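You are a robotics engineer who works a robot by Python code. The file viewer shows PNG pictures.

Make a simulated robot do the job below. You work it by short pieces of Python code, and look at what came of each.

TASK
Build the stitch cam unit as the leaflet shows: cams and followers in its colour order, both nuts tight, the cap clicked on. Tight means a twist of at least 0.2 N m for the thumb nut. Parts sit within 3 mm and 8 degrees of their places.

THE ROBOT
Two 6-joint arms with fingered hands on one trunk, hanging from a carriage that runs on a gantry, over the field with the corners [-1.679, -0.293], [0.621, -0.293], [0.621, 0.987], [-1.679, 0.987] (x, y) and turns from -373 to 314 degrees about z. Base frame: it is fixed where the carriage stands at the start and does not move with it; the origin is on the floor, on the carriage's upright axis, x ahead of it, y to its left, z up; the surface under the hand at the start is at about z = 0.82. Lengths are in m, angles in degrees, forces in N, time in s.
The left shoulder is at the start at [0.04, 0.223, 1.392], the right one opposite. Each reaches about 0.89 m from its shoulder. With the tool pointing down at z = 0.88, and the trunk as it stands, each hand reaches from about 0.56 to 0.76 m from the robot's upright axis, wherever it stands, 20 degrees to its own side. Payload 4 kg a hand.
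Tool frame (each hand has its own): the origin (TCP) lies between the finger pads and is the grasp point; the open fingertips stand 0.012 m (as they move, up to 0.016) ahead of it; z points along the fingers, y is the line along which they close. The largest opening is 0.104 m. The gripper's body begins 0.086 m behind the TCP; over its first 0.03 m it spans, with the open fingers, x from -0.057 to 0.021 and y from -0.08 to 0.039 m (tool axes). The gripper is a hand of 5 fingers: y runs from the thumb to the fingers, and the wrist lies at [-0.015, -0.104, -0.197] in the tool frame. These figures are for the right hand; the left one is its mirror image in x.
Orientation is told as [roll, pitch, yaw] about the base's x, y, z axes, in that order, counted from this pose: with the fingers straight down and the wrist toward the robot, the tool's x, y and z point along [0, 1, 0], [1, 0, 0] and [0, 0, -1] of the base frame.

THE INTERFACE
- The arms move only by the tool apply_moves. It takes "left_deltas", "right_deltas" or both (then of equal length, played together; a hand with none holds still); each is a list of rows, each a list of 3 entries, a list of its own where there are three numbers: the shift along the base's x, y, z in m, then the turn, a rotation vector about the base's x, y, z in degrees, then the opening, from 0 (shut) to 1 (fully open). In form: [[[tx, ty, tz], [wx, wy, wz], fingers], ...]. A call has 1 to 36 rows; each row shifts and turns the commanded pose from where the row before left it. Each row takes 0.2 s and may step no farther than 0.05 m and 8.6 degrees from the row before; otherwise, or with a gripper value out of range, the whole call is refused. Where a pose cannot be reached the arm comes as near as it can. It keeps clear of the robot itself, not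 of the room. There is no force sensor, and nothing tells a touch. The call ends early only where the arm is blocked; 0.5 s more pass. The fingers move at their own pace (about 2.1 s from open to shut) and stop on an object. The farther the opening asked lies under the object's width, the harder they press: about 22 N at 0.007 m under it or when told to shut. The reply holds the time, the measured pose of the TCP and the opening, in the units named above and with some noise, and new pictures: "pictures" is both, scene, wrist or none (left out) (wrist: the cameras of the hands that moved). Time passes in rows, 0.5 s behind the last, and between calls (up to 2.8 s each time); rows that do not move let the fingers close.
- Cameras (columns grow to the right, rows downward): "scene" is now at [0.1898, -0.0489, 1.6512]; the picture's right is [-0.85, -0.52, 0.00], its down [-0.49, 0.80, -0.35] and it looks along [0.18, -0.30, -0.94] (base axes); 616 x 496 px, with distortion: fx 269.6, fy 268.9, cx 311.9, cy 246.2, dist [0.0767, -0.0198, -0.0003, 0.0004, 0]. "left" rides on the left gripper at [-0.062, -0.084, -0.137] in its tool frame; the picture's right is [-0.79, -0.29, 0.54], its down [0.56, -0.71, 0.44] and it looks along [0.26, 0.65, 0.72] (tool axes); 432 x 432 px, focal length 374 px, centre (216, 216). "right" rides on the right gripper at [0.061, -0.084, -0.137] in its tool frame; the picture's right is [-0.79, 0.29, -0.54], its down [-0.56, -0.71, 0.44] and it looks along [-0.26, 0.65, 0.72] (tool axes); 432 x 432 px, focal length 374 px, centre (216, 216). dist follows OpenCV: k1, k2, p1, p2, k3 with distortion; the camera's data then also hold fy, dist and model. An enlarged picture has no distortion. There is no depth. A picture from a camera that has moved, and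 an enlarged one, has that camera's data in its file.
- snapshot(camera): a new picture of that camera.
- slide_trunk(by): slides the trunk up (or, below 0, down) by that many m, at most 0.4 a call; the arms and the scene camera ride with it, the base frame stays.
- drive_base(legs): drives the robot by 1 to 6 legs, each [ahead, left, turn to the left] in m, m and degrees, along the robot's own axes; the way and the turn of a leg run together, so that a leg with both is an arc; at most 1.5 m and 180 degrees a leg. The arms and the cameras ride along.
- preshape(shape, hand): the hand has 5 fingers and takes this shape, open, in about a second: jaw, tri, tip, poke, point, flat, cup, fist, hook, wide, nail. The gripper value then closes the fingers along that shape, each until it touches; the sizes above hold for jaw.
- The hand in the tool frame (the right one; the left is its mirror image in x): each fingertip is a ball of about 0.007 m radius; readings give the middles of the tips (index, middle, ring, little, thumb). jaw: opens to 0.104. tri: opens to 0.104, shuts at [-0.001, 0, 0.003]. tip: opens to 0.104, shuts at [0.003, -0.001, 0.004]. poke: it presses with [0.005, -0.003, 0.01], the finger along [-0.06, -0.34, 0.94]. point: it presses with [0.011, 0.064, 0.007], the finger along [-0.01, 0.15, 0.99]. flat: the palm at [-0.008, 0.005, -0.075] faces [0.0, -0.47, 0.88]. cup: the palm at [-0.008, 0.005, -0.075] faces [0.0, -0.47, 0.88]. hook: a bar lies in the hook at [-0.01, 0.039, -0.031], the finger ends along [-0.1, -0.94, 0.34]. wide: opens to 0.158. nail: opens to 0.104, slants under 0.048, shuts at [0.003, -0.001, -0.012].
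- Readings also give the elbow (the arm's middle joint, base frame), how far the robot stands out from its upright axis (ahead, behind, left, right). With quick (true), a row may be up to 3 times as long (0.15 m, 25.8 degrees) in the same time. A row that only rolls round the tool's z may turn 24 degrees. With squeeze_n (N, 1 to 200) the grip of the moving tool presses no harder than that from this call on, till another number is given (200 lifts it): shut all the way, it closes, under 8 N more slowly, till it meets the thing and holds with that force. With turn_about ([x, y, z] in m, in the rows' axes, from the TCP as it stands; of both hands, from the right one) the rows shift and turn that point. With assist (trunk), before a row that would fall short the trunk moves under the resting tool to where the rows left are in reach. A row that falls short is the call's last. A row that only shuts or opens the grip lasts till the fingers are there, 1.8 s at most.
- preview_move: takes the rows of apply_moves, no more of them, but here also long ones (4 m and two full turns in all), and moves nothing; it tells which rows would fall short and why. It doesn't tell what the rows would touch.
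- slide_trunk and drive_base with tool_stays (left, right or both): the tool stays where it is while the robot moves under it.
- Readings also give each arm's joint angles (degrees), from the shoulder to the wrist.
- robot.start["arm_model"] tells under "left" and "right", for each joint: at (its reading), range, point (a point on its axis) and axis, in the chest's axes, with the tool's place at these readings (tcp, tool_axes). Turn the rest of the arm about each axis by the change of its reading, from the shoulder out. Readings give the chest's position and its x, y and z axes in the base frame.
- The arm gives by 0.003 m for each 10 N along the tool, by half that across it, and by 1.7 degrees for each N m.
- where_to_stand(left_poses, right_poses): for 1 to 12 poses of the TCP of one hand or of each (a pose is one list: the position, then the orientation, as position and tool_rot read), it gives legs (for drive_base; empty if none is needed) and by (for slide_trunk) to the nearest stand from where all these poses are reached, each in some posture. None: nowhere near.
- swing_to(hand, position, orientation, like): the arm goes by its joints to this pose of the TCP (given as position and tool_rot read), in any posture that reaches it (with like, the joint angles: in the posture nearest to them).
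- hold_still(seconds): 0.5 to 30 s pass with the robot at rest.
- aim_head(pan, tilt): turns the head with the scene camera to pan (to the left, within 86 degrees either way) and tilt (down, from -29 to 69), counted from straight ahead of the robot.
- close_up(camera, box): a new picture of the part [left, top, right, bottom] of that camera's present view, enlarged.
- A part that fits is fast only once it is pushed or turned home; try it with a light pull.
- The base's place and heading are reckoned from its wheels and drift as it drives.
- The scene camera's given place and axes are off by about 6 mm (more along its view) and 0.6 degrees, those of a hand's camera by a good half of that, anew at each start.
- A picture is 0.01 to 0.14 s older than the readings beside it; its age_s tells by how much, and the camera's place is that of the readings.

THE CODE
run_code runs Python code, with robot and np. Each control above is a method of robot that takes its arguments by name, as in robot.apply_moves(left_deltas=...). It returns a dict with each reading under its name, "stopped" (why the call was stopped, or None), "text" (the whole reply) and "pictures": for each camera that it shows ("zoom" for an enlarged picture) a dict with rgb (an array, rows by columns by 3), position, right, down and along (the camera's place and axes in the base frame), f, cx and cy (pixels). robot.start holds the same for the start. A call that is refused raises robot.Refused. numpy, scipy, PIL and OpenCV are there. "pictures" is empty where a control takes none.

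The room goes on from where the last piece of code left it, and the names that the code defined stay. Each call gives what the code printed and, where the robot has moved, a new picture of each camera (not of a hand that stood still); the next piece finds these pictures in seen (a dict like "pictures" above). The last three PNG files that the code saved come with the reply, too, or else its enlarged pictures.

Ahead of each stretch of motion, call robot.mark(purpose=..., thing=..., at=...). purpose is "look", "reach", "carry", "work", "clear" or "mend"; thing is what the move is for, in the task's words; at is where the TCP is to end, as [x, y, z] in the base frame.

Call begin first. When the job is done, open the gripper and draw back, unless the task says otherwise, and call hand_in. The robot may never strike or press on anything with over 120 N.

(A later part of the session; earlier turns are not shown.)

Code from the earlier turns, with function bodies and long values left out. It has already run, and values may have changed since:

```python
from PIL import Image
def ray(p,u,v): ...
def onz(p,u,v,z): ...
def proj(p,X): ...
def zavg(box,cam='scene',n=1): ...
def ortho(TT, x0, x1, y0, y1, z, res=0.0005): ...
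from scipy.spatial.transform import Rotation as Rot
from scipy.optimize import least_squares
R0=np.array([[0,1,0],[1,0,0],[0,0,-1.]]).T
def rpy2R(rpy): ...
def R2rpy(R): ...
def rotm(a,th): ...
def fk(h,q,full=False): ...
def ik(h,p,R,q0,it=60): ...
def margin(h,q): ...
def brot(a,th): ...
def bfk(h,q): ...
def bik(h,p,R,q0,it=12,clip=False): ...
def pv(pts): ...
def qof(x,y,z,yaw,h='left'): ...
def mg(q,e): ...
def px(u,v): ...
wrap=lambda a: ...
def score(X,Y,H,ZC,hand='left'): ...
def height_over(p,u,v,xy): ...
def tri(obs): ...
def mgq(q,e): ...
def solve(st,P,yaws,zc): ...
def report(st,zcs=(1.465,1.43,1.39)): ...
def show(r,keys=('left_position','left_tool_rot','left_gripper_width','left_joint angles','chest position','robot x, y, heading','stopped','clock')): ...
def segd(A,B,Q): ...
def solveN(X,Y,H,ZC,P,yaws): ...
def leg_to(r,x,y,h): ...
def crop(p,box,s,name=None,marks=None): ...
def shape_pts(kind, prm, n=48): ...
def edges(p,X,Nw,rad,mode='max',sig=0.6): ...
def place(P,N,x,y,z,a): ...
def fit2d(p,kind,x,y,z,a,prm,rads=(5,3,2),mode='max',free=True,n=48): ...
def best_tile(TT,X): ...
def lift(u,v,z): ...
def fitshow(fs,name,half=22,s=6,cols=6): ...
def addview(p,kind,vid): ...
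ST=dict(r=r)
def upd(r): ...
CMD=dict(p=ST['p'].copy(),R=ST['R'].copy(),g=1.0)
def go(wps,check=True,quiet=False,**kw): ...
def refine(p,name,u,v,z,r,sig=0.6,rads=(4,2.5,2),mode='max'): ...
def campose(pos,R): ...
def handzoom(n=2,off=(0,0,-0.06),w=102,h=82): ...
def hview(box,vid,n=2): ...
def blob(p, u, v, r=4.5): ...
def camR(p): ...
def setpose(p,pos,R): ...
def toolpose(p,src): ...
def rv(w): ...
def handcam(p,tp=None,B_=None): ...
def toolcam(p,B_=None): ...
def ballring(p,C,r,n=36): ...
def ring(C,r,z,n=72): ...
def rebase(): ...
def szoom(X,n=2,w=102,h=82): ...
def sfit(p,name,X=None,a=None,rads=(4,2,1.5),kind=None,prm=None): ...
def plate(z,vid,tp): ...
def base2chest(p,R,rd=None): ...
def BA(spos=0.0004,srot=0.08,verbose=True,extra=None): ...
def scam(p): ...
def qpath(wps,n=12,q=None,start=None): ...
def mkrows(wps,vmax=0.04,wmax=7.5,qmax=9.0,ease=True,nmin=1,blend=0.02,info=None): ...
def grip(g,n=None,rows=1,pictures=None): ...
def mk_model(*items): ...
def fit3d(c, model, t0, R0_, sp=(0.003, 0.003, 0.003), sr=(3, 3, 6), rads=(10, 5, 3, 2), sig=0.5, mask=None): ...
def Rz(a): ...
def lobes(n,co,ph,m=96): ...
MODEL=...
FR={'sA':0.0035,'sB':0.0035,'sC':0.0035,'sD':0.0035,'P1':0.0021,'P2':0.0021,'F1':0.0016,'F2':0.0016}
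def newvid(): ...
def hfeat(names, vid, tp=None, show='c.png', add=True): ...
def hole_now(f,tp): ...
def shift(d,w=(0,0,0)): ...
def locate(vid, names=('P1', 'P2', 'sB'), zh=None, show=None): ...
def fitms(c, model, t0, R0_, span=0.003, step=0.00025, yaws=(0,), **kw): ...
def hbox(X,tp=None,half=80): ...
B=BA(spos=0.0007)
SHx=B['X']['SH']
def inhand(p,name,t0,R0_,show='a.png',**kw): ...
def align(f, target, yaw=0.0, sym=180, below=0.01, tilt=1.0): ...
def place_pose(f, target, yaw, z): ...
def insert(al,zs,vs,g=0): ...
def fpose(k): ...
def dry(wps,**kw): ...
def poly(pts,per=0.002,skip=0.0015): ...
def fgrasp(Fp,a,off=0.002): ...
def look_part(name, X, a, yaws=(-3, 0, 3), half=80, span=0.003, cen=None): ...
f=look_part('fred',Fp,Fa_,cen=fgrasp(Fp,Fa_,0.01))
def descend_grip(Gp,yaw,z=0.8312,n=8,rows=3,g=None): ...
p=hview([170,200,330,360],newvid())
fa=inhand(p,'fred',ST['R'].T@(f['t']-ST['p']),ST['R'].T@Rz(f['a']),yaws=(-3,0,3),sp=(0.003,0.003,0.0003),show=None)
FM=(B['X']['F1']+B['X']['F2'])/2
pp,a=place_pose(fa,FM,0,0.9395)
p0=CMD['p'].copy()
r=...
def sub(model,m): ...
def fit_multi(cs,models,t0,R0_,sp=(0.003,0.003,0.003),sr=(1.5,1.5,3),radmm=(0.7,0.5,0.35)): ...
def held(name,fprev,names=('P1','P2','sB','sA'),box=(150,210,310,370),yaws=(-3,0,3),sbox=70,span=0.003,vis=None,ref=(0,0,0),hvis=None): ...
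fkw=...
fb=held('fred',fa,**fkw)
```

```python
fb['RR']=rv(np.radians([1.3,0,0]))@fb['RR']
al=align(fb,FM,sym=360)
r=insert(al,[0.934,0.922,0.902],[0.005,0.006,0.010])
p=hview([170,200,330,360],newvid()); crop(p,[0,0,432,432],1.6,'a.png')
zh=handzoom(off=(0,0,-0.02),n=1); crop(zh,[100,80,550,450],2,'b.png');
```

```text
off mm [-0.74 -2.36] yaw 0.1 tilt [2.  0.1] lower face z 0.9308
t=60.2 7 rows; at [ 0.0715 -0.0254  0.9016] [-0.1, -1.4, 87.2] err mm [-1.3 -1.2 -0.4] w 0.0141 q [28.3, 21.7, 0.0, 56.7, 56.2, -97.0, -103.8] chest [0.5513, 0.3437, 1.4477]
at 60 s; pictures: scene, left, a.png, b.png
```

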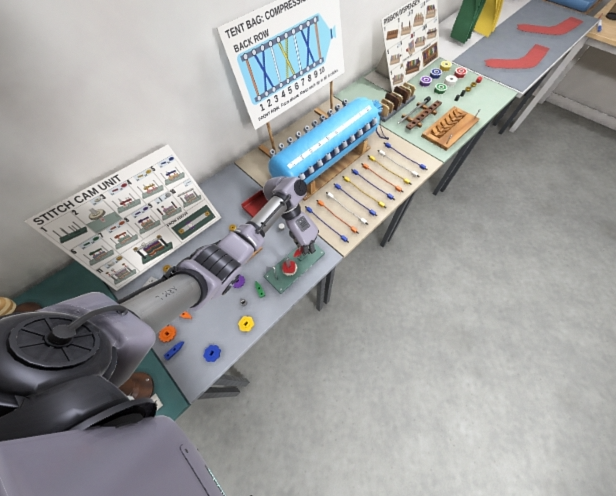

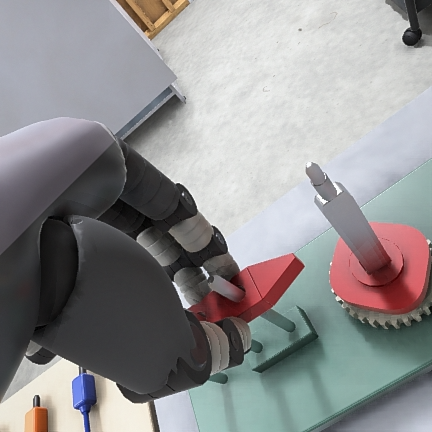

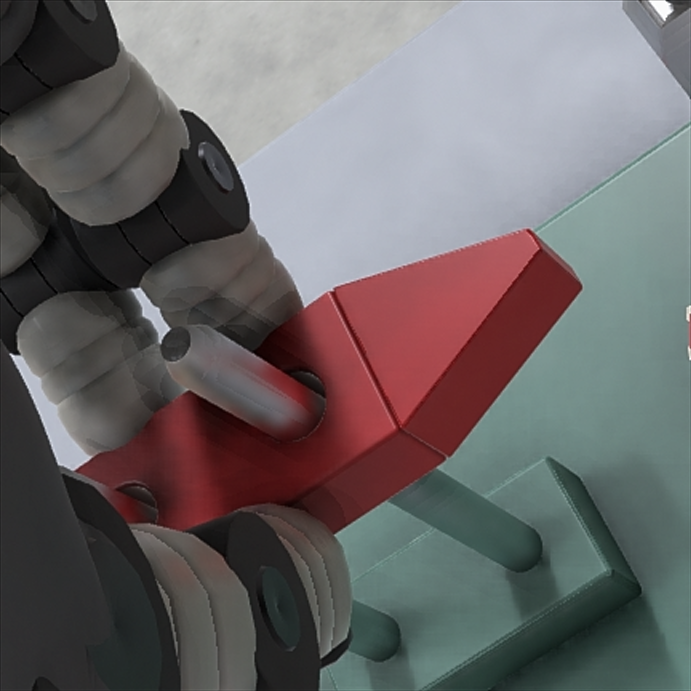

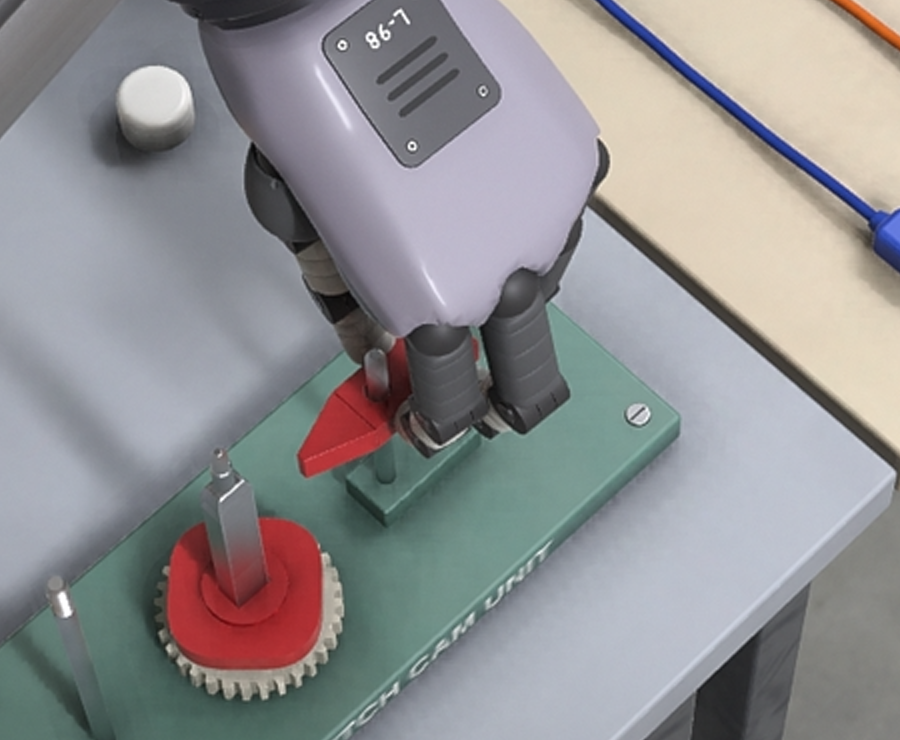

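```python
robot.mark(purpose='clear',thing='red follower',at=[0.072,-0.026,0.972])
r=grip(0.27,rows=1); p0=CMD['p'].copy()
C=B['X']['cyel']; ca=11.0
robot.mark(purpose='reach',thing='yellow cam',at=[C[0],C[1],0.831])
r=go([(np.r_[p0[:2],0.976],None,0.3),((0.24,-0.005,0.972),96,0.5),((C[0],C[1],0.888),90+ca,0.55),((C[0],C[1],0.858),90+ca,0.55)],vmax=[0.03,0.045,0.04,0.022],qmax=6.5,blend=0.012)
f=look_part('cyel',C,ca)
zs=szoom(np.r_[0.11,-0.027,0.86]); crop(zs,[130,70,490,430],2.5,'b.png');
```

```text
t=61.7 w 0.0285 at [ 0.0728 -0.0253  0.9053] [0.6, -1.7, 87.1] tips [[-0.0069, 0.0211, 0.0038], [0.0096, 0.0213, 0.0039], [0.0004, -0.0228, 0.0036]] None
t=65.6 17 rows; at [0.3631 0.012  0.857 ] [-0.1, 0.4, 100.9] err mm [-0.5 -1.8 -1. ] w 0.0564 q [-35.8, 38.4, 0.0, 112.0, 70.1, -61.5, -81.0] chest [0.5514, 0.3436, 1.4477]
cyel seen off mm [-0.14 -0.87 -0.14] yaw 11.0 inl 0.77
at 66 s; pictures: scene, left, a.png, b.png
```

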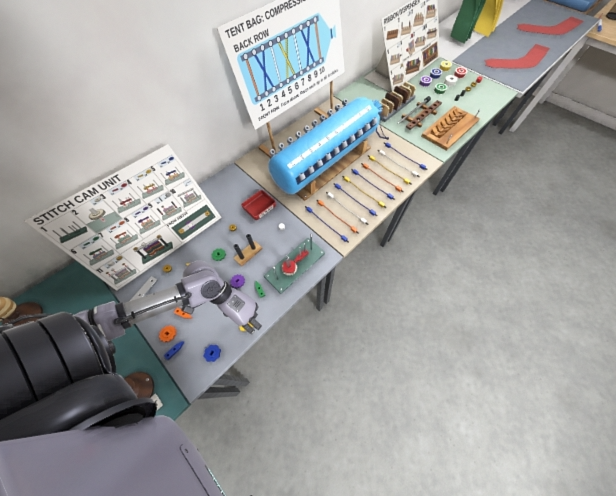

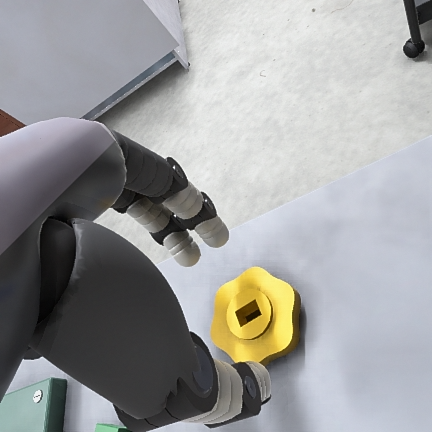

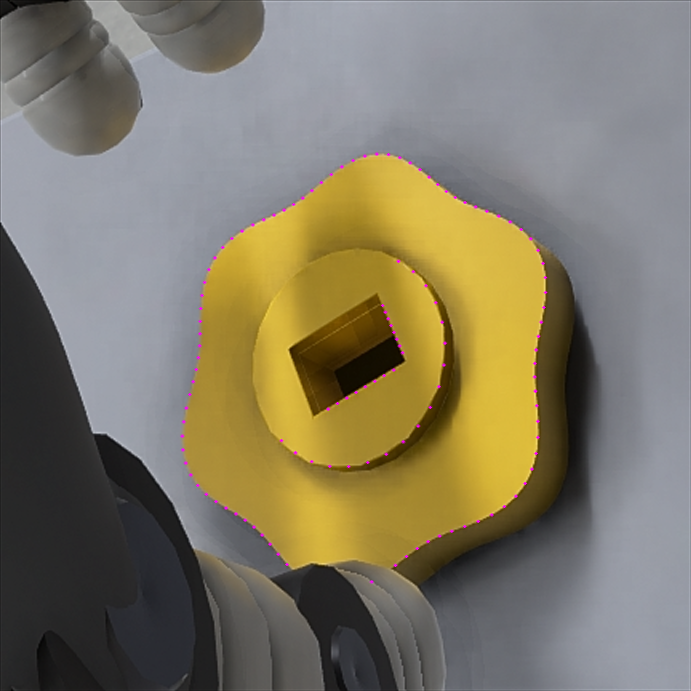

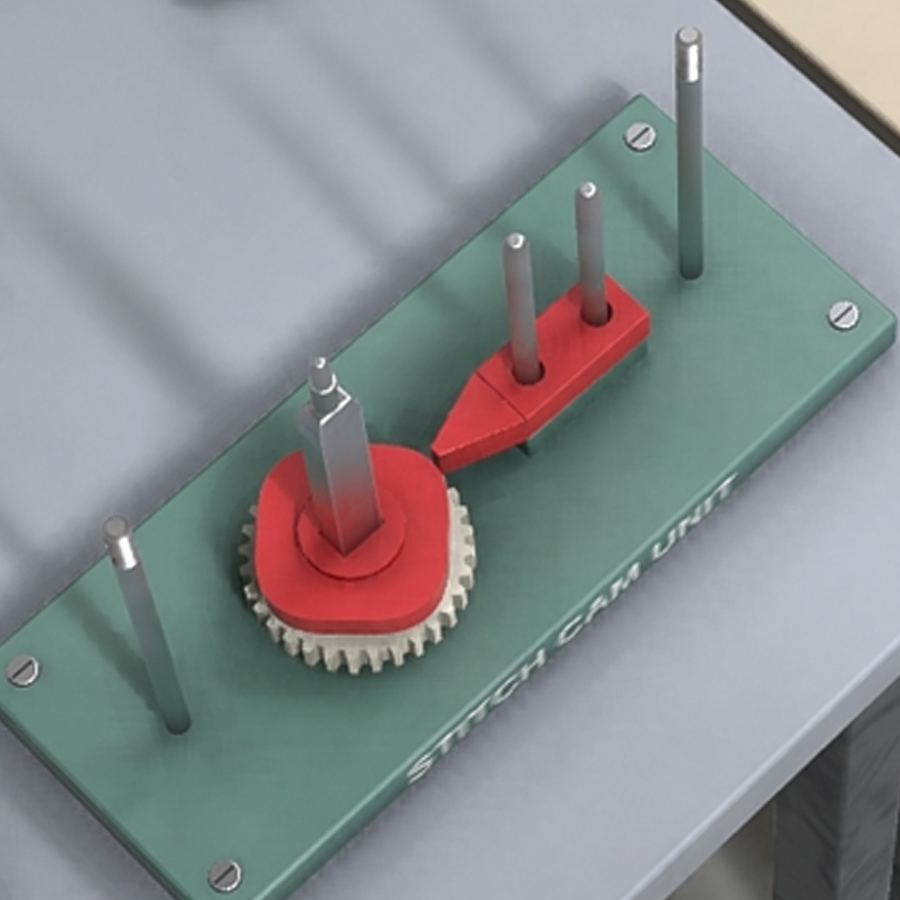

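```python
ckw=dict(names=('P1','P2','sB'),vis=lambda P:(P[:,0]-0.6*P[:,1]>-0.004))
def cam_pick_carry(name,f,yaw,via,label,zrel):
    r=descend_grip(f['t'],yaw,z=0.8305)
    p=hview([150,210,310,370],newvid()); fa=inhand(p,name,ST['R'].T@(f['t']-ST['p']),ST['R'].T@Rz(f['a']),yaws=(-3,0,3),sp=(0.003,0.003,0.001),show='b.png')
    if not(0.036<r['left_gripper_width']<0.049 and fa['inl']>0.45): raise RuntimeError('check the grip')
    ya=min((0,180),key=lambda y:abs(wrap(place_pose(fa,SHx,y,0.96)[1]-100))); pp,a=place_pose(fa,SHx,ya,0.960); print(pp,a); p0=CMD['p'].copy()
    robot.mark(purpose='carry',thing=label,at=[pp[0],pp[1],zrel])
    w=[(p0+[0,0,0.02],None,0)]+[(v,a if y is None else y,0) for v,y in via]+[(np.r_[pp[:2],0.972],a,0),(pp,a,0)]
    go(w,vmax=[0.009]+[0.04]*len(via)+[0.03,0.012],qmax=6.5,blend=0.012); return fa
fa=cam_pick_carry('cyel',f,90+f['a'],[((0.245,-0.01,0.975),None)],'yellow cam',0.882)
fb=held('cyel',fa,**ckw); al=align(fb,SHx)
```

```text
t=66.6 4 rows; at [0.3625 0.0142 0.8327] [-0.1, 0.2, 100.9] err mm [-1.2  0.4  2.2] w 0.0562 q [-32.9, 34.0, 0.0, 106.6, 68.8, -63.4, -85.6] chest [0.5515, 0.3437, 1.4478]
t=67.9 w 0.0476 at [0.3627 0.0155 0.8319] [-0.3, -0.1, 101.0] tips [[-0.008, 0.0303, 0.0037], [0.0093, 0.0294, 0.0043], [0.0001, -0.0317, 0.003]] None
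cyel in tool: t [-0.78  0.43 -0.24] change [ 0.5   3.1   0.55 -0.48 -0.01  0.1 ] sd [0.1  0.16 0.28 0.25 0.21 0.22] inl 0.68
[ 0.1365 -0.0271  0.9598] 89.91515666009678
t=71.0 13 rows; at [ 0.1362 -0.0272  0.9597] [-0.3, 0.3, 90.1] err mm [-0.3 -0.1 -0.1] w 0.043 q [10.2, 31.8, 0.0, 90.3, 68.9, -98.8, -83.9] chest [0.5515, 0.3438, 1.4477]
cyel in tool [-0.6  -0.43 -0.16] change [-0.2 -0.9 -0.1  1.4  0.1 -0.1] inl 0.59
  P1 off mm [0.42 0.11] r 1.99 inl 1.00 
  P2 off mm [0.34 0.31] r 2.01 inl 1.00 
  sB off mm [0.22 0.27] r 3.42 inl 0.79 
  true-read mm [-0.48 -0.16  0.01] [-0.07 -0.09  0.  ] n 3 4 scene shift px [ 0.  -0.3] max res 0.4
  head camera: shift [-0.09  0.81] inl 0.77 rays miss by mm 0.04 crossing moves it [-0.34  0.46 -0.8 ]
  joint fit moves it by [ 0.06 -0.01 -0.11] [ 0.51 -0.65 -0.36] inl [0.54, 0.77]
  off mm [-1.12 -0.46] yaw -0.2 tilt [-1.   0.6] lower face z 0.9490
at 71 s; pictures: scene, left, b.png, a.png
```

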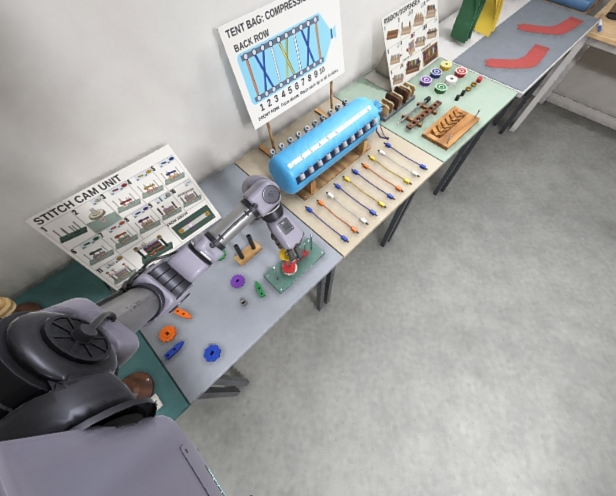

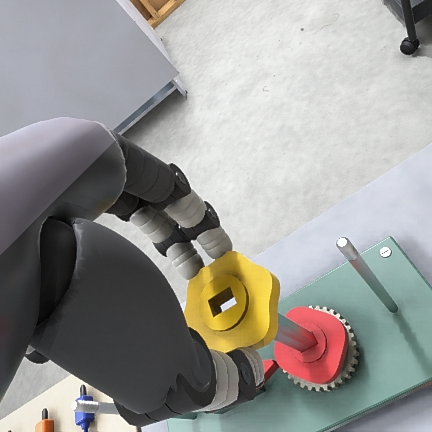

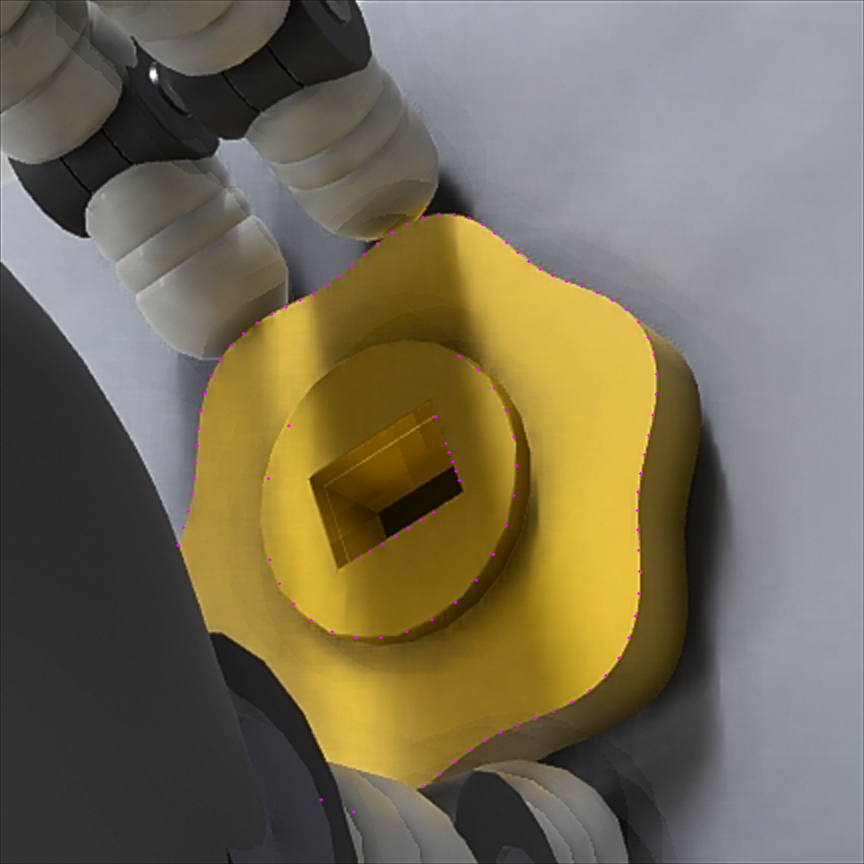

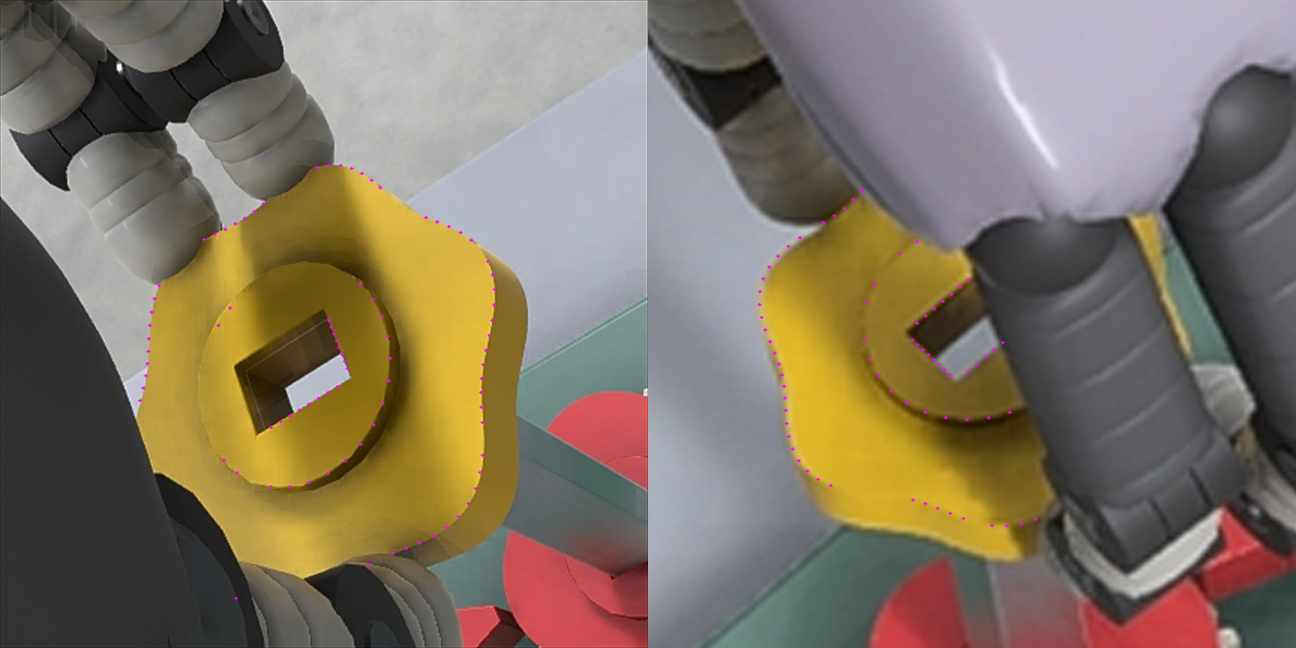

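```python
al=align(fb,SHx,tilt=0.6)
r=insert(al,[0.936,0.921,0.881],[0.012,0.007,0.014])
p=hview([150,210,310,370],newvid()); fc=inhand(p,'cyel',fb['t'],fb['R'],span=0.001)
Fp,Fa_=fpose('fyel'); Gp=fgrasp(Fp,Fa_); print(Fp,Fa_); p0=CMD['p'].copy()
dry([(np.r_[p0[:2],0.975],None,0.52),((0.25,-0.075,0.968),80,0.35),((0.34,-0.21,0.90),50,0.3),((Gp[0],Gp[1],0.876),90+Fa_,0.3),((Gp[0],Gp[1],0.831),90+Fa_,0.3)],qmax=6.5)
dry([(np.r_[p0[:2],0.975],None,0.52),((0.25,-0.075,0.968),140,0.35),((0.34,-0.21,0.90),190,0.3),((Gp[0],Gp[1],0.876),270+Fa_,0.3),((Gp[0],Gp[1],0.831),270+Fa_,0.3)],qmax=6.5)
```

```text
off mm [-1.12 -0.46] yaw -0.2 tilt [-0.6  0.4] lower face z 0.9490
t=73.0 8 rows; at [ 0.1361 -0.0274  0.8821] [0.0, 0.6, 90.1] err mm [-1.6 -0.9  1.1] w 0.0429 q [12.5, 25.5, 0.0, 75.0, 61.0, -93.2, -96.3] chest [0.5515, 0.3439, 1.4477]
cyel in tool: t [-0.79 -0.19 -0.18] change [ 0.47 -0.19  0.93 -0.56  1.05  0.52] sd [0.11 0.14 0.27 0.27 0.29 0.23] inl 0.60
[ 0.3607 -0.2658  0.8317] -57.50683901727926
18 rows; q min [ -13.   26.    0.   42.   45. -106. -172.] max [ 12.  54.   0. 103.  90. -87. -82.] end [   9.   39.    0.   42.   45. -100. -172.] ik err 0.0283
left hand would fall short: row 16, 17 (row 16: joint 6 at its end (1 is at the shoulder); short by 0.009 m and 0.0 degrees; another posture of the arm reaches the last pose; with assist the robot looks for a place from which the rows are in reach)
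61 rows; q min [-59.  26.   0.  75. -88. -98. -96.] max [ 12.  78.   0. 118.  81.   2. 172.] end [-42.  44.   0.  75. -21.  -9.  90.] ik err 0.0351
left hand would fall short: row 21, 24, 27, 30, 33, 36 (row 21: the arm can't take that pose from this posture; short by 0.008 m and 2.0 degrees; another posture of the arm reaches the last pose; with assist the robot looks for a place from which the rows are in reach)
at 73 s; pictures: scene, left, a.png
```

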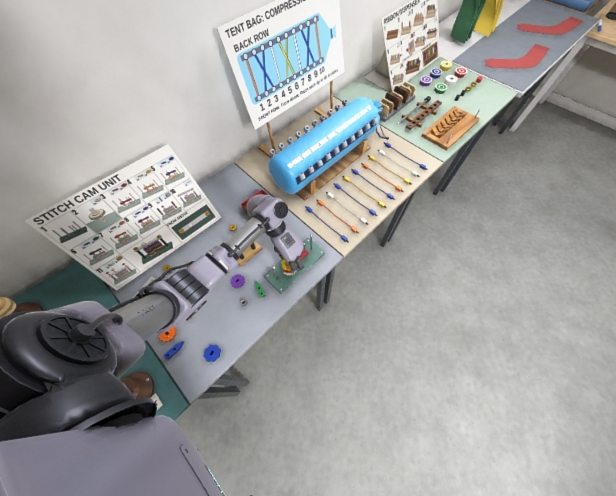

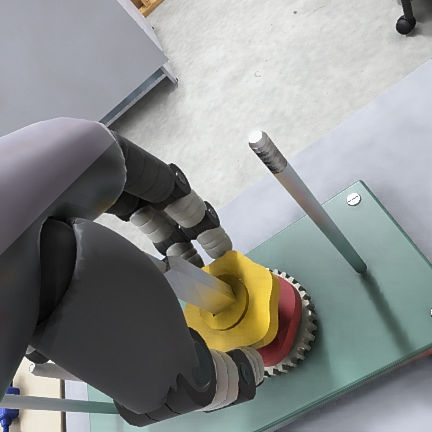

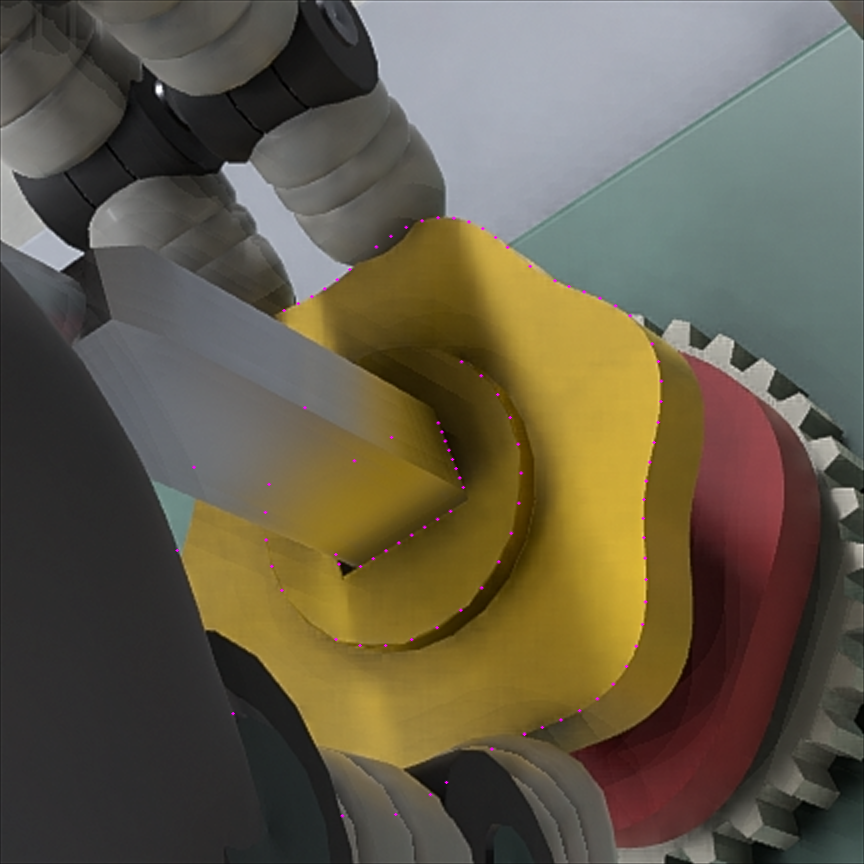

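```python
def qat(p,R,dz=0,st=None,q0=None,steps=8):
    # joints for a pose, reached from the middle yaw without a change of posture
    rd=dict(ST['r']); rd['chest position']=np.array(rd['chest position'])+[0,0,dz]
    if st is not None: rd['chest position']=np.array([st[0],st[1],rd['chest position'][2]]); rd['chest axes']=Rz(st[2]).T
    R=rpy2R([0,0,R]) if np.isscalar(R) else R; pc,Rc=base2chest(p,R,rd); w=Rot.from_matrix(Rc@R0.T).as_rotvec()
    q=np.array([-10,25,0,95,35,-55,0.]); p0=np.array([0.42,0.36,pc[2]])
    for f in np.linspace(0,1,steps+1): q,e=ik('left',p0,rv(w*f*0.6)@R0,q)
    for f in np.linspace(0,1,steps+1): q,e=ik('left',p0+f*(pc-p0),rv(w*(0.6+0.4*f))@R0,q)
    return q.round(0),round(float(e),4)
for dz in (0,-0.03,-0.06):
    for yw in (32.5,38,43): print(dz,yw,qat([Gp[0],Gp[1],0.831],yw,dz),qat([Gp[0],Gp[1],0.87],yw,dz))
for tl in (-10,10):
    R=rpy2R([0,0,32.5])@rv([0,np.radians(tl),0]); print('tilt',tl,qat([Gp[0],Gp[1],0.831],R),qat([0.072,-0.026,0.975],rpy2R([0,0,90])@rv([0,np.radians(tl),0])))
for dz in (0,-0.03,-0.06): print('place',dz,qat([0.072,-0.026,0.975],90,dz),qat([0.137,-0.026,0.975],90,dz))
```

```text
0 32.5 (array([   9.,   39.,    0.,   42.,   45., -100., -172.]), 0.0283) (array([  -0.,   45.,    0.,   60.,   55., -105., -171.]), 0.0)
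0 38 (array([  11.,   40.,    0.,   39.,   47.,  -99., -172.]), 0.0191) (array([   0.,   46.,    0.,   58.,   58., -104., -167.]), 0.0)
0 43 (array([  13.,   40.,    0.,   35.,   49.,  -98., -172.]), 0.0114) (array([   1.,   46.,    0.,   56.,   62., -104., -164.]), 0.0)
-0.03 32.5 (array([   2.,   44.,    0.,   56.,   53., -104., -172.]), 0.0033) (array([  -6.,   50.,    0.,   69.,   63., -107., -165.]), 0.0)
-0.03 38 (array([   2.,   44.,    0.,   54.,   56., -104., -169.]), 0.0) (array([  -6.,   51.,    0.,   67.,   66., -106., -162.]), 0.0)
-0.03 43 (array([   3.,   45.,    0.,   53.,   59., -103., -166.]), 0.0) (array([  -5.,   52.,    0.,   66.,   70., -105., -158.]), 0.0)
-0.06 32.5 (array([  -4.,   48.,    0.,   66.,   61., -107., -167.]), 0.0) (array([ -11.,   56.,    0.,   76.,   71., -107., -160.]), 0.0)
-0.06 38 (array([  -4.,   49.,    0.,   65.,   64., -106., -163.]), 0.0) (array([ -11.,   57.,    0.,   75.,   75., -105., -157.]), 0.0)
-0.06 43 (array([  -4.,   50.,    0.,   63.,   67., -105., -160.]), 0.0) (array([ -11.,   58.,    0.,   73.,   78., -104., -153.]), 0.0)
tilt -10 (array([   9.,   36.,    0.,   45.,   35., -101., -172.]), 0.0) (array([  32.,   23.,    0.,   63.,   56., -110.,  -88.]), 0.0)
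tilt 10 (array([  14.,   41.,    0.,   31.,   50.,  -98., -172.]), 0.0723) (array([ 16.,  30.,   0.,  86.,  67., -94., -91.]), 0.0)
place 0 (array([  24.,   26.,    0.,   76.,   62., -103.,  -89.]), 0.0) (array([ 10.,  33.,   0.,  93.,  71., -99., -82.]), 0.0)
place -0.03 (array([  24.,   28.,    0.,   81.,   65., -106.,  -84.]), 0.0) (array([  10.,   36.,    0.,   97.,   75., -100.,  -77.]), 0.0)
place -0.06 (array([  24.,   30.,    0.,   86.,   68., -108.,  -80.]), 0.0) (array([  10.,   39.,    0.,  101.,   79., -101.,  -73.]), 0.0)
at 73 s; pictures: none, as the robot has not moved
```

```python
def trunk(by):
    c0=np.array(ST['r']['chest position']); r=upd(robot.slide_trunk(by=by)); CMD['p']=CMD['p']+[0,0,r['chest position'][2]-c0[2]]
    print('t=%.1f trunk'%r['clock'],r['chest position'],'hand',ST['p'],'err',((ST['p']-CMD['p'])*1e3).round(1),r['stopped']); return r
robot.mark(purpose='clear',thing='yellow cam',at=[0.137,-0.027,0.975])
r=grip(0.52,rows=1)
robot.mark(purpose='reach',thing='yellow follower',at=[Gp[0],Gp[1],0.831])
r=go([(np.r_[p0[:2],0.976],None,0.52),((0.26,-0.085,0.970),75,0.38),((0.345,-0.22,0.935),43,0.3),((Gp[0],Gp[1],0.917),90+Fa_+1.5,0.3)],vmax=[0.03,0.045,0.04,0.03],qmax=7,blend=0.012)
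r=trunk(-0.06)
f=look_part('fyel',Fp,Fa_,cen=fgrasp(Fp,Fa_,0.01))
```

```text
t=74.5 w 0.0536 at [ 0.1361 -0.0274  0.8822] [0.0, 0.8, 90.0] tips [[-0.0098, 0.034, 0.0044], [0.0099, 0.0347, 0.0034], [-0.0004, -0.0348, 0.0034]] None
t=77.9 14 rows; at [ 0.3615 -0.2679  0.9179] [-0.1, 0.3, 34.0] err mm [-0.2 -0.4  0.9] w 0.0307 q [-9.2, 53.9, 0.0, 73.6, 69.2, -106.2, -160.7] chest [0.5515, 0.3438, 1.4477]
t=79.2 trunk [0.5506, 0.3434, 1.3871] hand [ 0.3612 -0.2692  0.8581] err [-0.5 -1.7  1.7] None
fyel seen off mm [ 0.69 -0.91 -0.52] yaw -57.7 inl 0.71
at 79 s; pictures: scene, right, left, a.png
```

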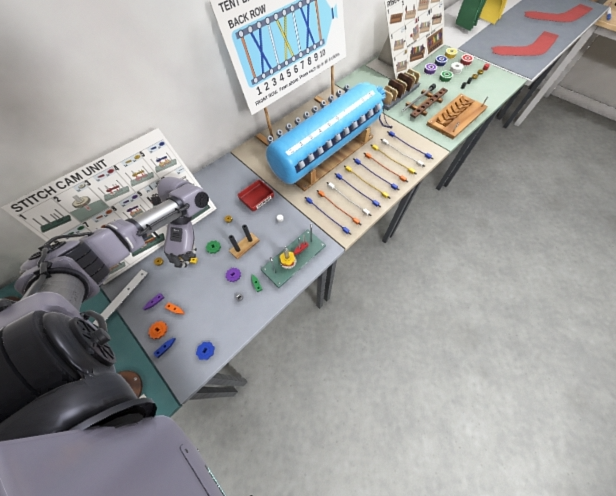

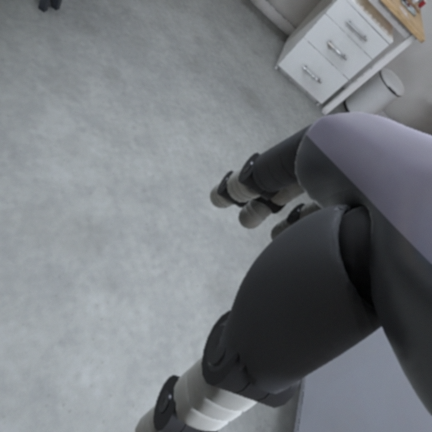

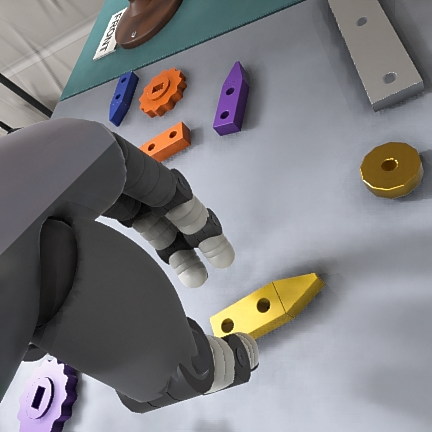

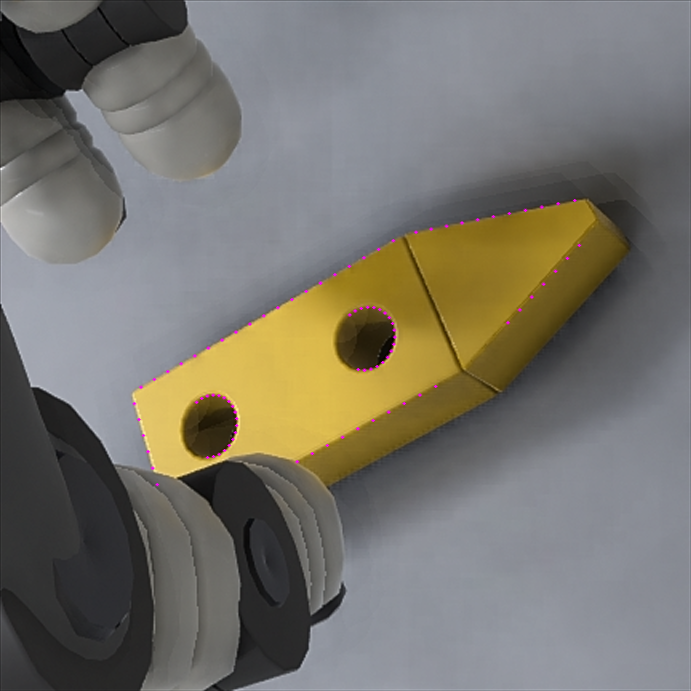

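```python
def snow(): return robot.snapshot(camera='scene')['pictures']['scene']
def szoom(X,n=2,w=102,h=82):
    u,v=proj(snow(),X); x0=int(np.clip(u-w/2,0,616-w)); y0=int(np.clip(v-h/2,0,496-h)); return addview(zavg([x0,y0,x0+w,y0+h],'scene',n),'scene','V2')
def handzoom(n=2,off=(0,0,-0.06),w=102,h=82): return szoom(ST['p']+ST['R']@np.array(off),n,w,h)
def descend_grip(Gp,yaw,z=0.8315,n=8,rows=5,g=None):
    r=go([((Gp[0],Gp[1],z),yaw,g)],vmax=0.011,qmax=4)
    return grip(0.0,n,rows=rows)
def fol_grip(name,f,yaw):
    r=descend_grip(fgrasp(f['t'],f['a']),yaw,z=0.832)
    p=hview([170,200,330,360],newvid()); t0=ST['R'].T@(f['t']-ST['p']); t0[2]=0.0005
    fa=inhand(p,name,t0,ST['R'].T@Rz(f['a']),yaws=(-3,0,3),sp=(0.003,0.003,0.0001),sr=(0.5,0.5,4),show='b.png')
    if not(0.009<r['left_gripper_width']<0.019 and fa['inl']>0.35): raise RuntimeError('check the grip')
    return fa
fa=fol_grip('fyel',f,90+f['a']+1.5)
pp,a=place_pose(fa,FM,0,0.9395); print(pp,a); p0=CMD['p'].copy()
robot.mark(purpose='carry',thing='yellow follower',at=[pp[0],pp[1],0.908])
r=go([(p0+[0,0,0.024],None,0)],vmax=0.012,ease=False)
r=trunk(0.06)
r=go([((0.335,-0.19,0.94),52,0),((0.255,-0.08,0.974),a-8,0),((0.11,-0.058,0.975),a,0),(np.r_[pp[:2],0.965],a,0),(pp,a,0)],vmax=[0.04,0.04,0.04,0.03,0.015],qmax=6.5,blend=0.012)
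fb=held('fyel',fa,**fkw); al=align(fb,FM,sym=360,tilt=0.6)
```

```text
t=80.3 4 rows; at [ 0.3612 -0.2679  0.8327] [0.1, 0.1, 33.7] err mm [-1.2  0.5  0.7] w 0.0307 q [-4.4, 49.1, 0.0, 66.5, 62.1, -106.5, -165.8] chest [0.5507, 0.3435, 1.3871]
t=82.5 w 0.0137 at [ 0.3611 -0.2681  0.8329] [0.0, 0.2, 33.7] tips [[-0.0068, 0.0151, 0.0041], [0.0099, 0.0148, 0.0044], [0.0002, -0.0144, 0.0028]] None
fyel in tool: t [1.72 0.86 0.51] change [-0.7  -0.15 -0.01 -0.12 -0.03  4.99] sd [0.06 0.07 0.1  0.38 0.4  0.27] inl 0.52
[ 0.0719 -0.0276  0.94  ] 86.45082630056399
t=83.3 2 rows; at [ 0.3606 -0.2687  0.8571] [-0.1, 0.1, 33.7] err mm [-1.8 -0.3  1.1] w 0.0137 q [-8.9, 53.6, 0.0, 73.4, 68.5, -106.5, -161.2] chest [0.5507, 0.3434, 1.3871]
t=84.6 trunk [0.5523, 0.3436, 1.4477] hand [ 0.3615 -0.2684  0.9177] err [-0.9 -0.   1.1] None
t=88.3 16 rows; at [ 0.0717 -0.0274  0.9425] [0.0, 0.1, 86.3] err mm [-0.2  0.2  2.5] w 0.0137 q [26.3, 23.4, 0.0, 67.2, 57.7, -102.1, -97.4] chest [0.5523, 0.3435, 1.4477]
fyel in tool [1.71 0.8  0.89] change [ 0.  -0.1 -0.4 -1.7 -0.5 -0.1] inl 0.70
  SH off mm [0.1  0.75] r 0.92 inl 0.62 
  true-read mm [-0.22 -0.47 -0.34] [-0.05 -0.12 -0.04] n 1 4 scene shift px [-0.5 -0.5] max res 1.1
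  head camera: shift [-0.2   1.51] inl 0.97 rays miss by mm 0.2 crossing moves it [-0.61  0.98 -1.58]
  joint fit moves it by [ 0.08 -0.1   0.33] [-1.95  0.88  0.87] inl [0.67, 0.85]
  off mm [-0.92 -0.13] yaw 0.6 tilt [ 2.3 -0.1] lower face z 0.9300
at 88 s; pictures: scene, right, left, b.png, a.png
```

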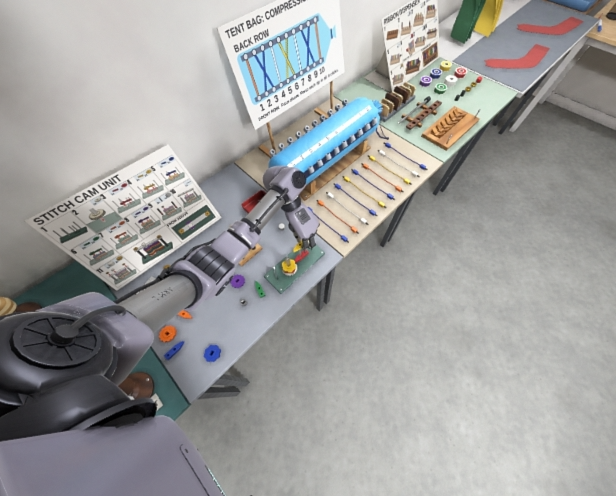

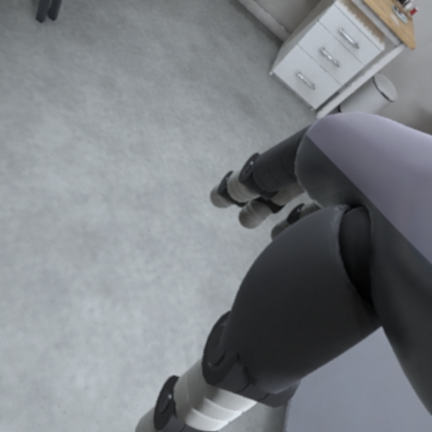

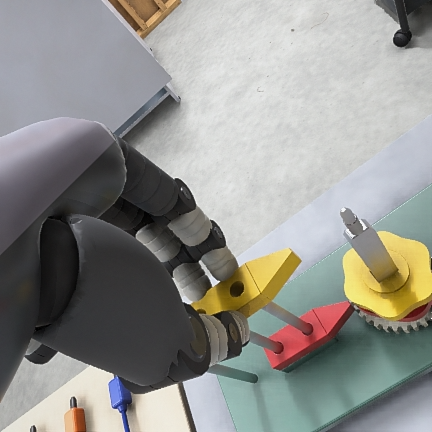

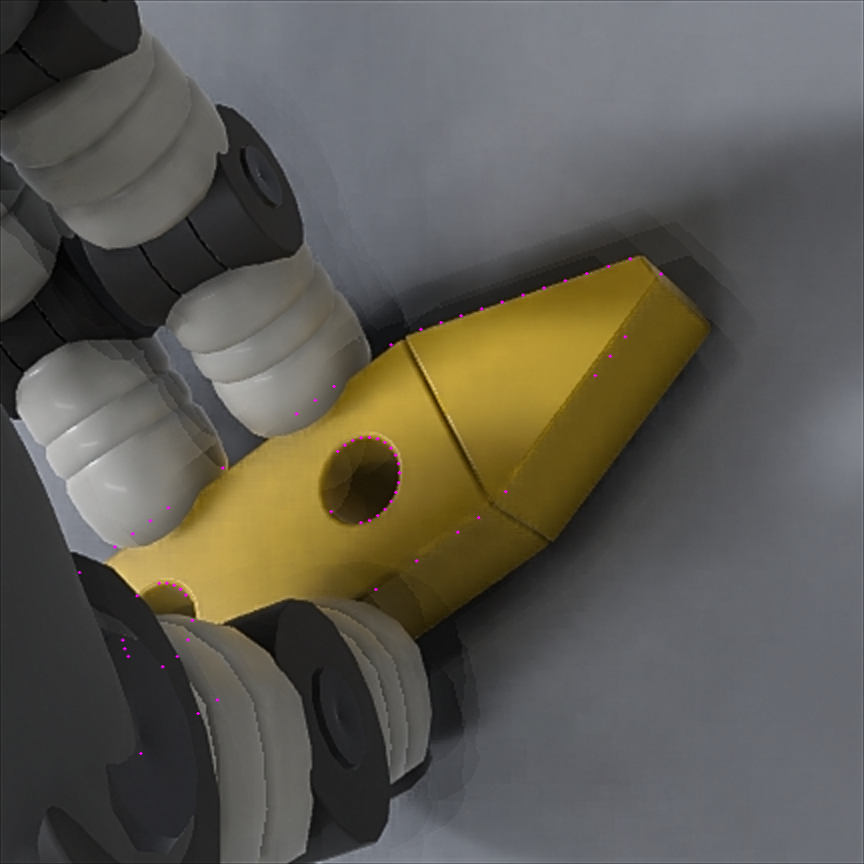

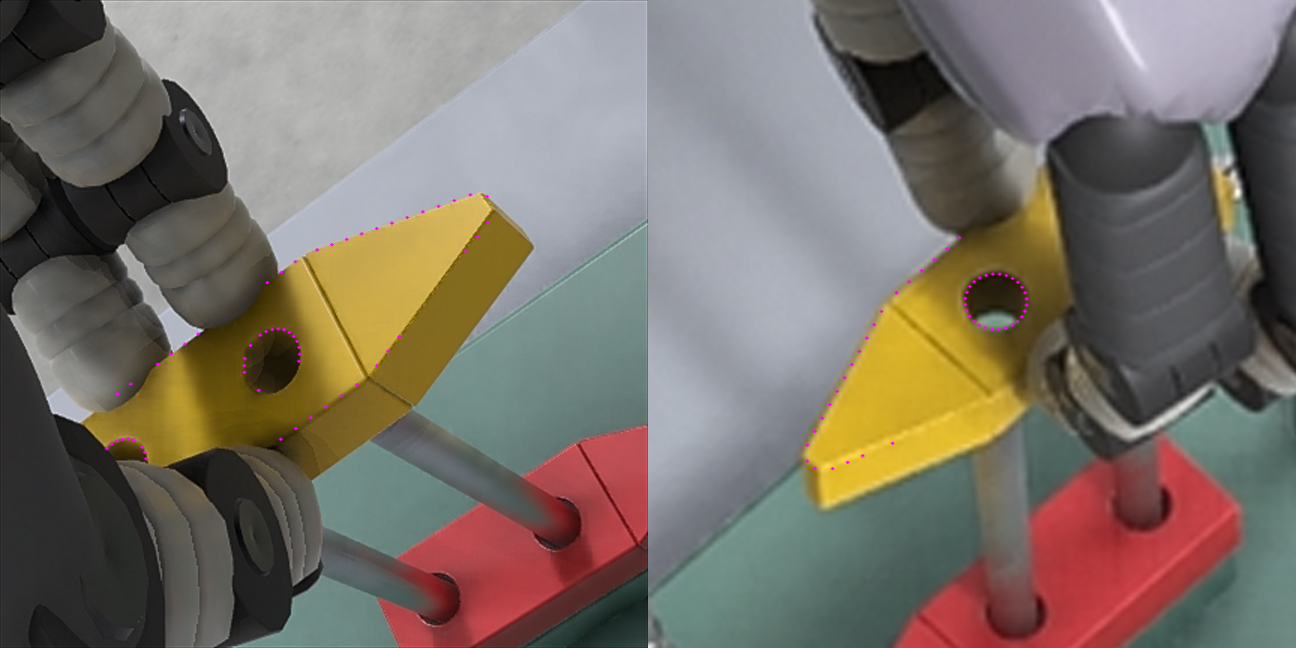

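```python
def edge_line(a,b,z,per=0.0016):
    a,b=np.array(a,float),np.array(b,float); L=np.linalg.norm(b-a); d=(b-a)/L; k=max(2,int(L/per)); s=np.linspace(0.1*L,0.9*L,k)
    return ((a+s[:,None]*d,np.tile([d[1],-d[0]],(k,1))),None,[0,0,z],0)
def fol_model(sg):
    # what a camera on the side sg*y sees: the far top edges, the near bottom edges, the bores
    w=0.0088; far=[((0.0405,-sg*0.0016),(0.02,-sg*w)),((0.02,-sg*w),(0.010,-sg*w))]; near=[((0.0405,sg*0.0016),(0.02,sg*w)),((0.02,sg*w),(0.013,sg*w))]
    it=[edge_line(a,b,-0.0002) for a,b in far]+[edge_line(a,b,-0.0098) for a,b in near]+[edge_line((0.0406,-0.0016),(0.0406,0.0016),-0.0098,0.0008),('circ',[0.0036],[0.011,0,0],28)]
    if sg<0:
        P,N=shape_pts('circ',[0.0036],28); m=P[:,1]>0.0005; it.append(((P[m],N[m]),None,[-0.011,0,0],0))
    return mk_model(*it)
FOLH,FOLS=fol_model(-1),fol_model(1)
def fol_refit(fb):
    cs=scam(ST['zh']); cs['cx']+=ST['dpx'][0]; cs['cy']+=ST['dpx'][1]; ch=handcam(fb['pic'],fb['tp']); best=None
    for r0 in (-4,0,4):
        t2,R2,oks,v=fit_multi([ch,cs],[FOLH,FOLS],fb['T'],rv(np.radians(r0)*fb['RR'][:,0])@fb['RR'],sr=(6,6,6),radmm=(0.9,0.7,0.5,0.4)); sc=sum(o.mean() for o in oks)
        print('  start',r0,'->',Rot.from_matrix(R2).as_euler('xyz',degrees=True).round(1),((t2-fb['T'])*1e3).round(2),[float(round(o.mean(),2)) for o in oks])
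        if best is None or sc>best[0]: best=(sc,t2,R2,oks)
    _,t2,R2,oks=best; u,w=proj(cs,t2+R2@[0.018,0,0]).round(); sbox=50
    Image.fromarray(np.hstack([crop(fb['pic'],[0,0,432,432],1.5,marks=proj(ch,t2+FOLH[0]@R2.T)),crop(cs,[u-sbox,w-sbox,u+sbox,w+sbox],648/(2*sbox)+1e-6,marks=proj(cs,t2+FOLS[0]@R2.T))])).save('a.png')
    g=dict(fb); g['T'],g['RR']=t2,R2; g['t']=fb['tp'][1].T@(t2-fb['tp'][0]); g['R']=fb['tp'][1].T@R2; return g
fc=fol_refit(fb); al=align(fc,FM,sym=360,tilt=0.8)
```

```text
start -4 -> [-0.4  0.5  0.8] [ 0.12 -0.18  0.16] [0.64, 1.0]
  start 0 -> [-0.5  0.4  0.8] [ 0.13 -0.17  0.15] [0.64, 1.0]
  start 4 -> [-0.2  0.5  0.8] [ 0.1  -0.18  0.17] [0.63, 1.0]
  off mm [-0.85  0.28] yaw 0.8 tilt [ 0.4 -0.4] lower face z 0.9302
at 88 s; pictures: a.png
```

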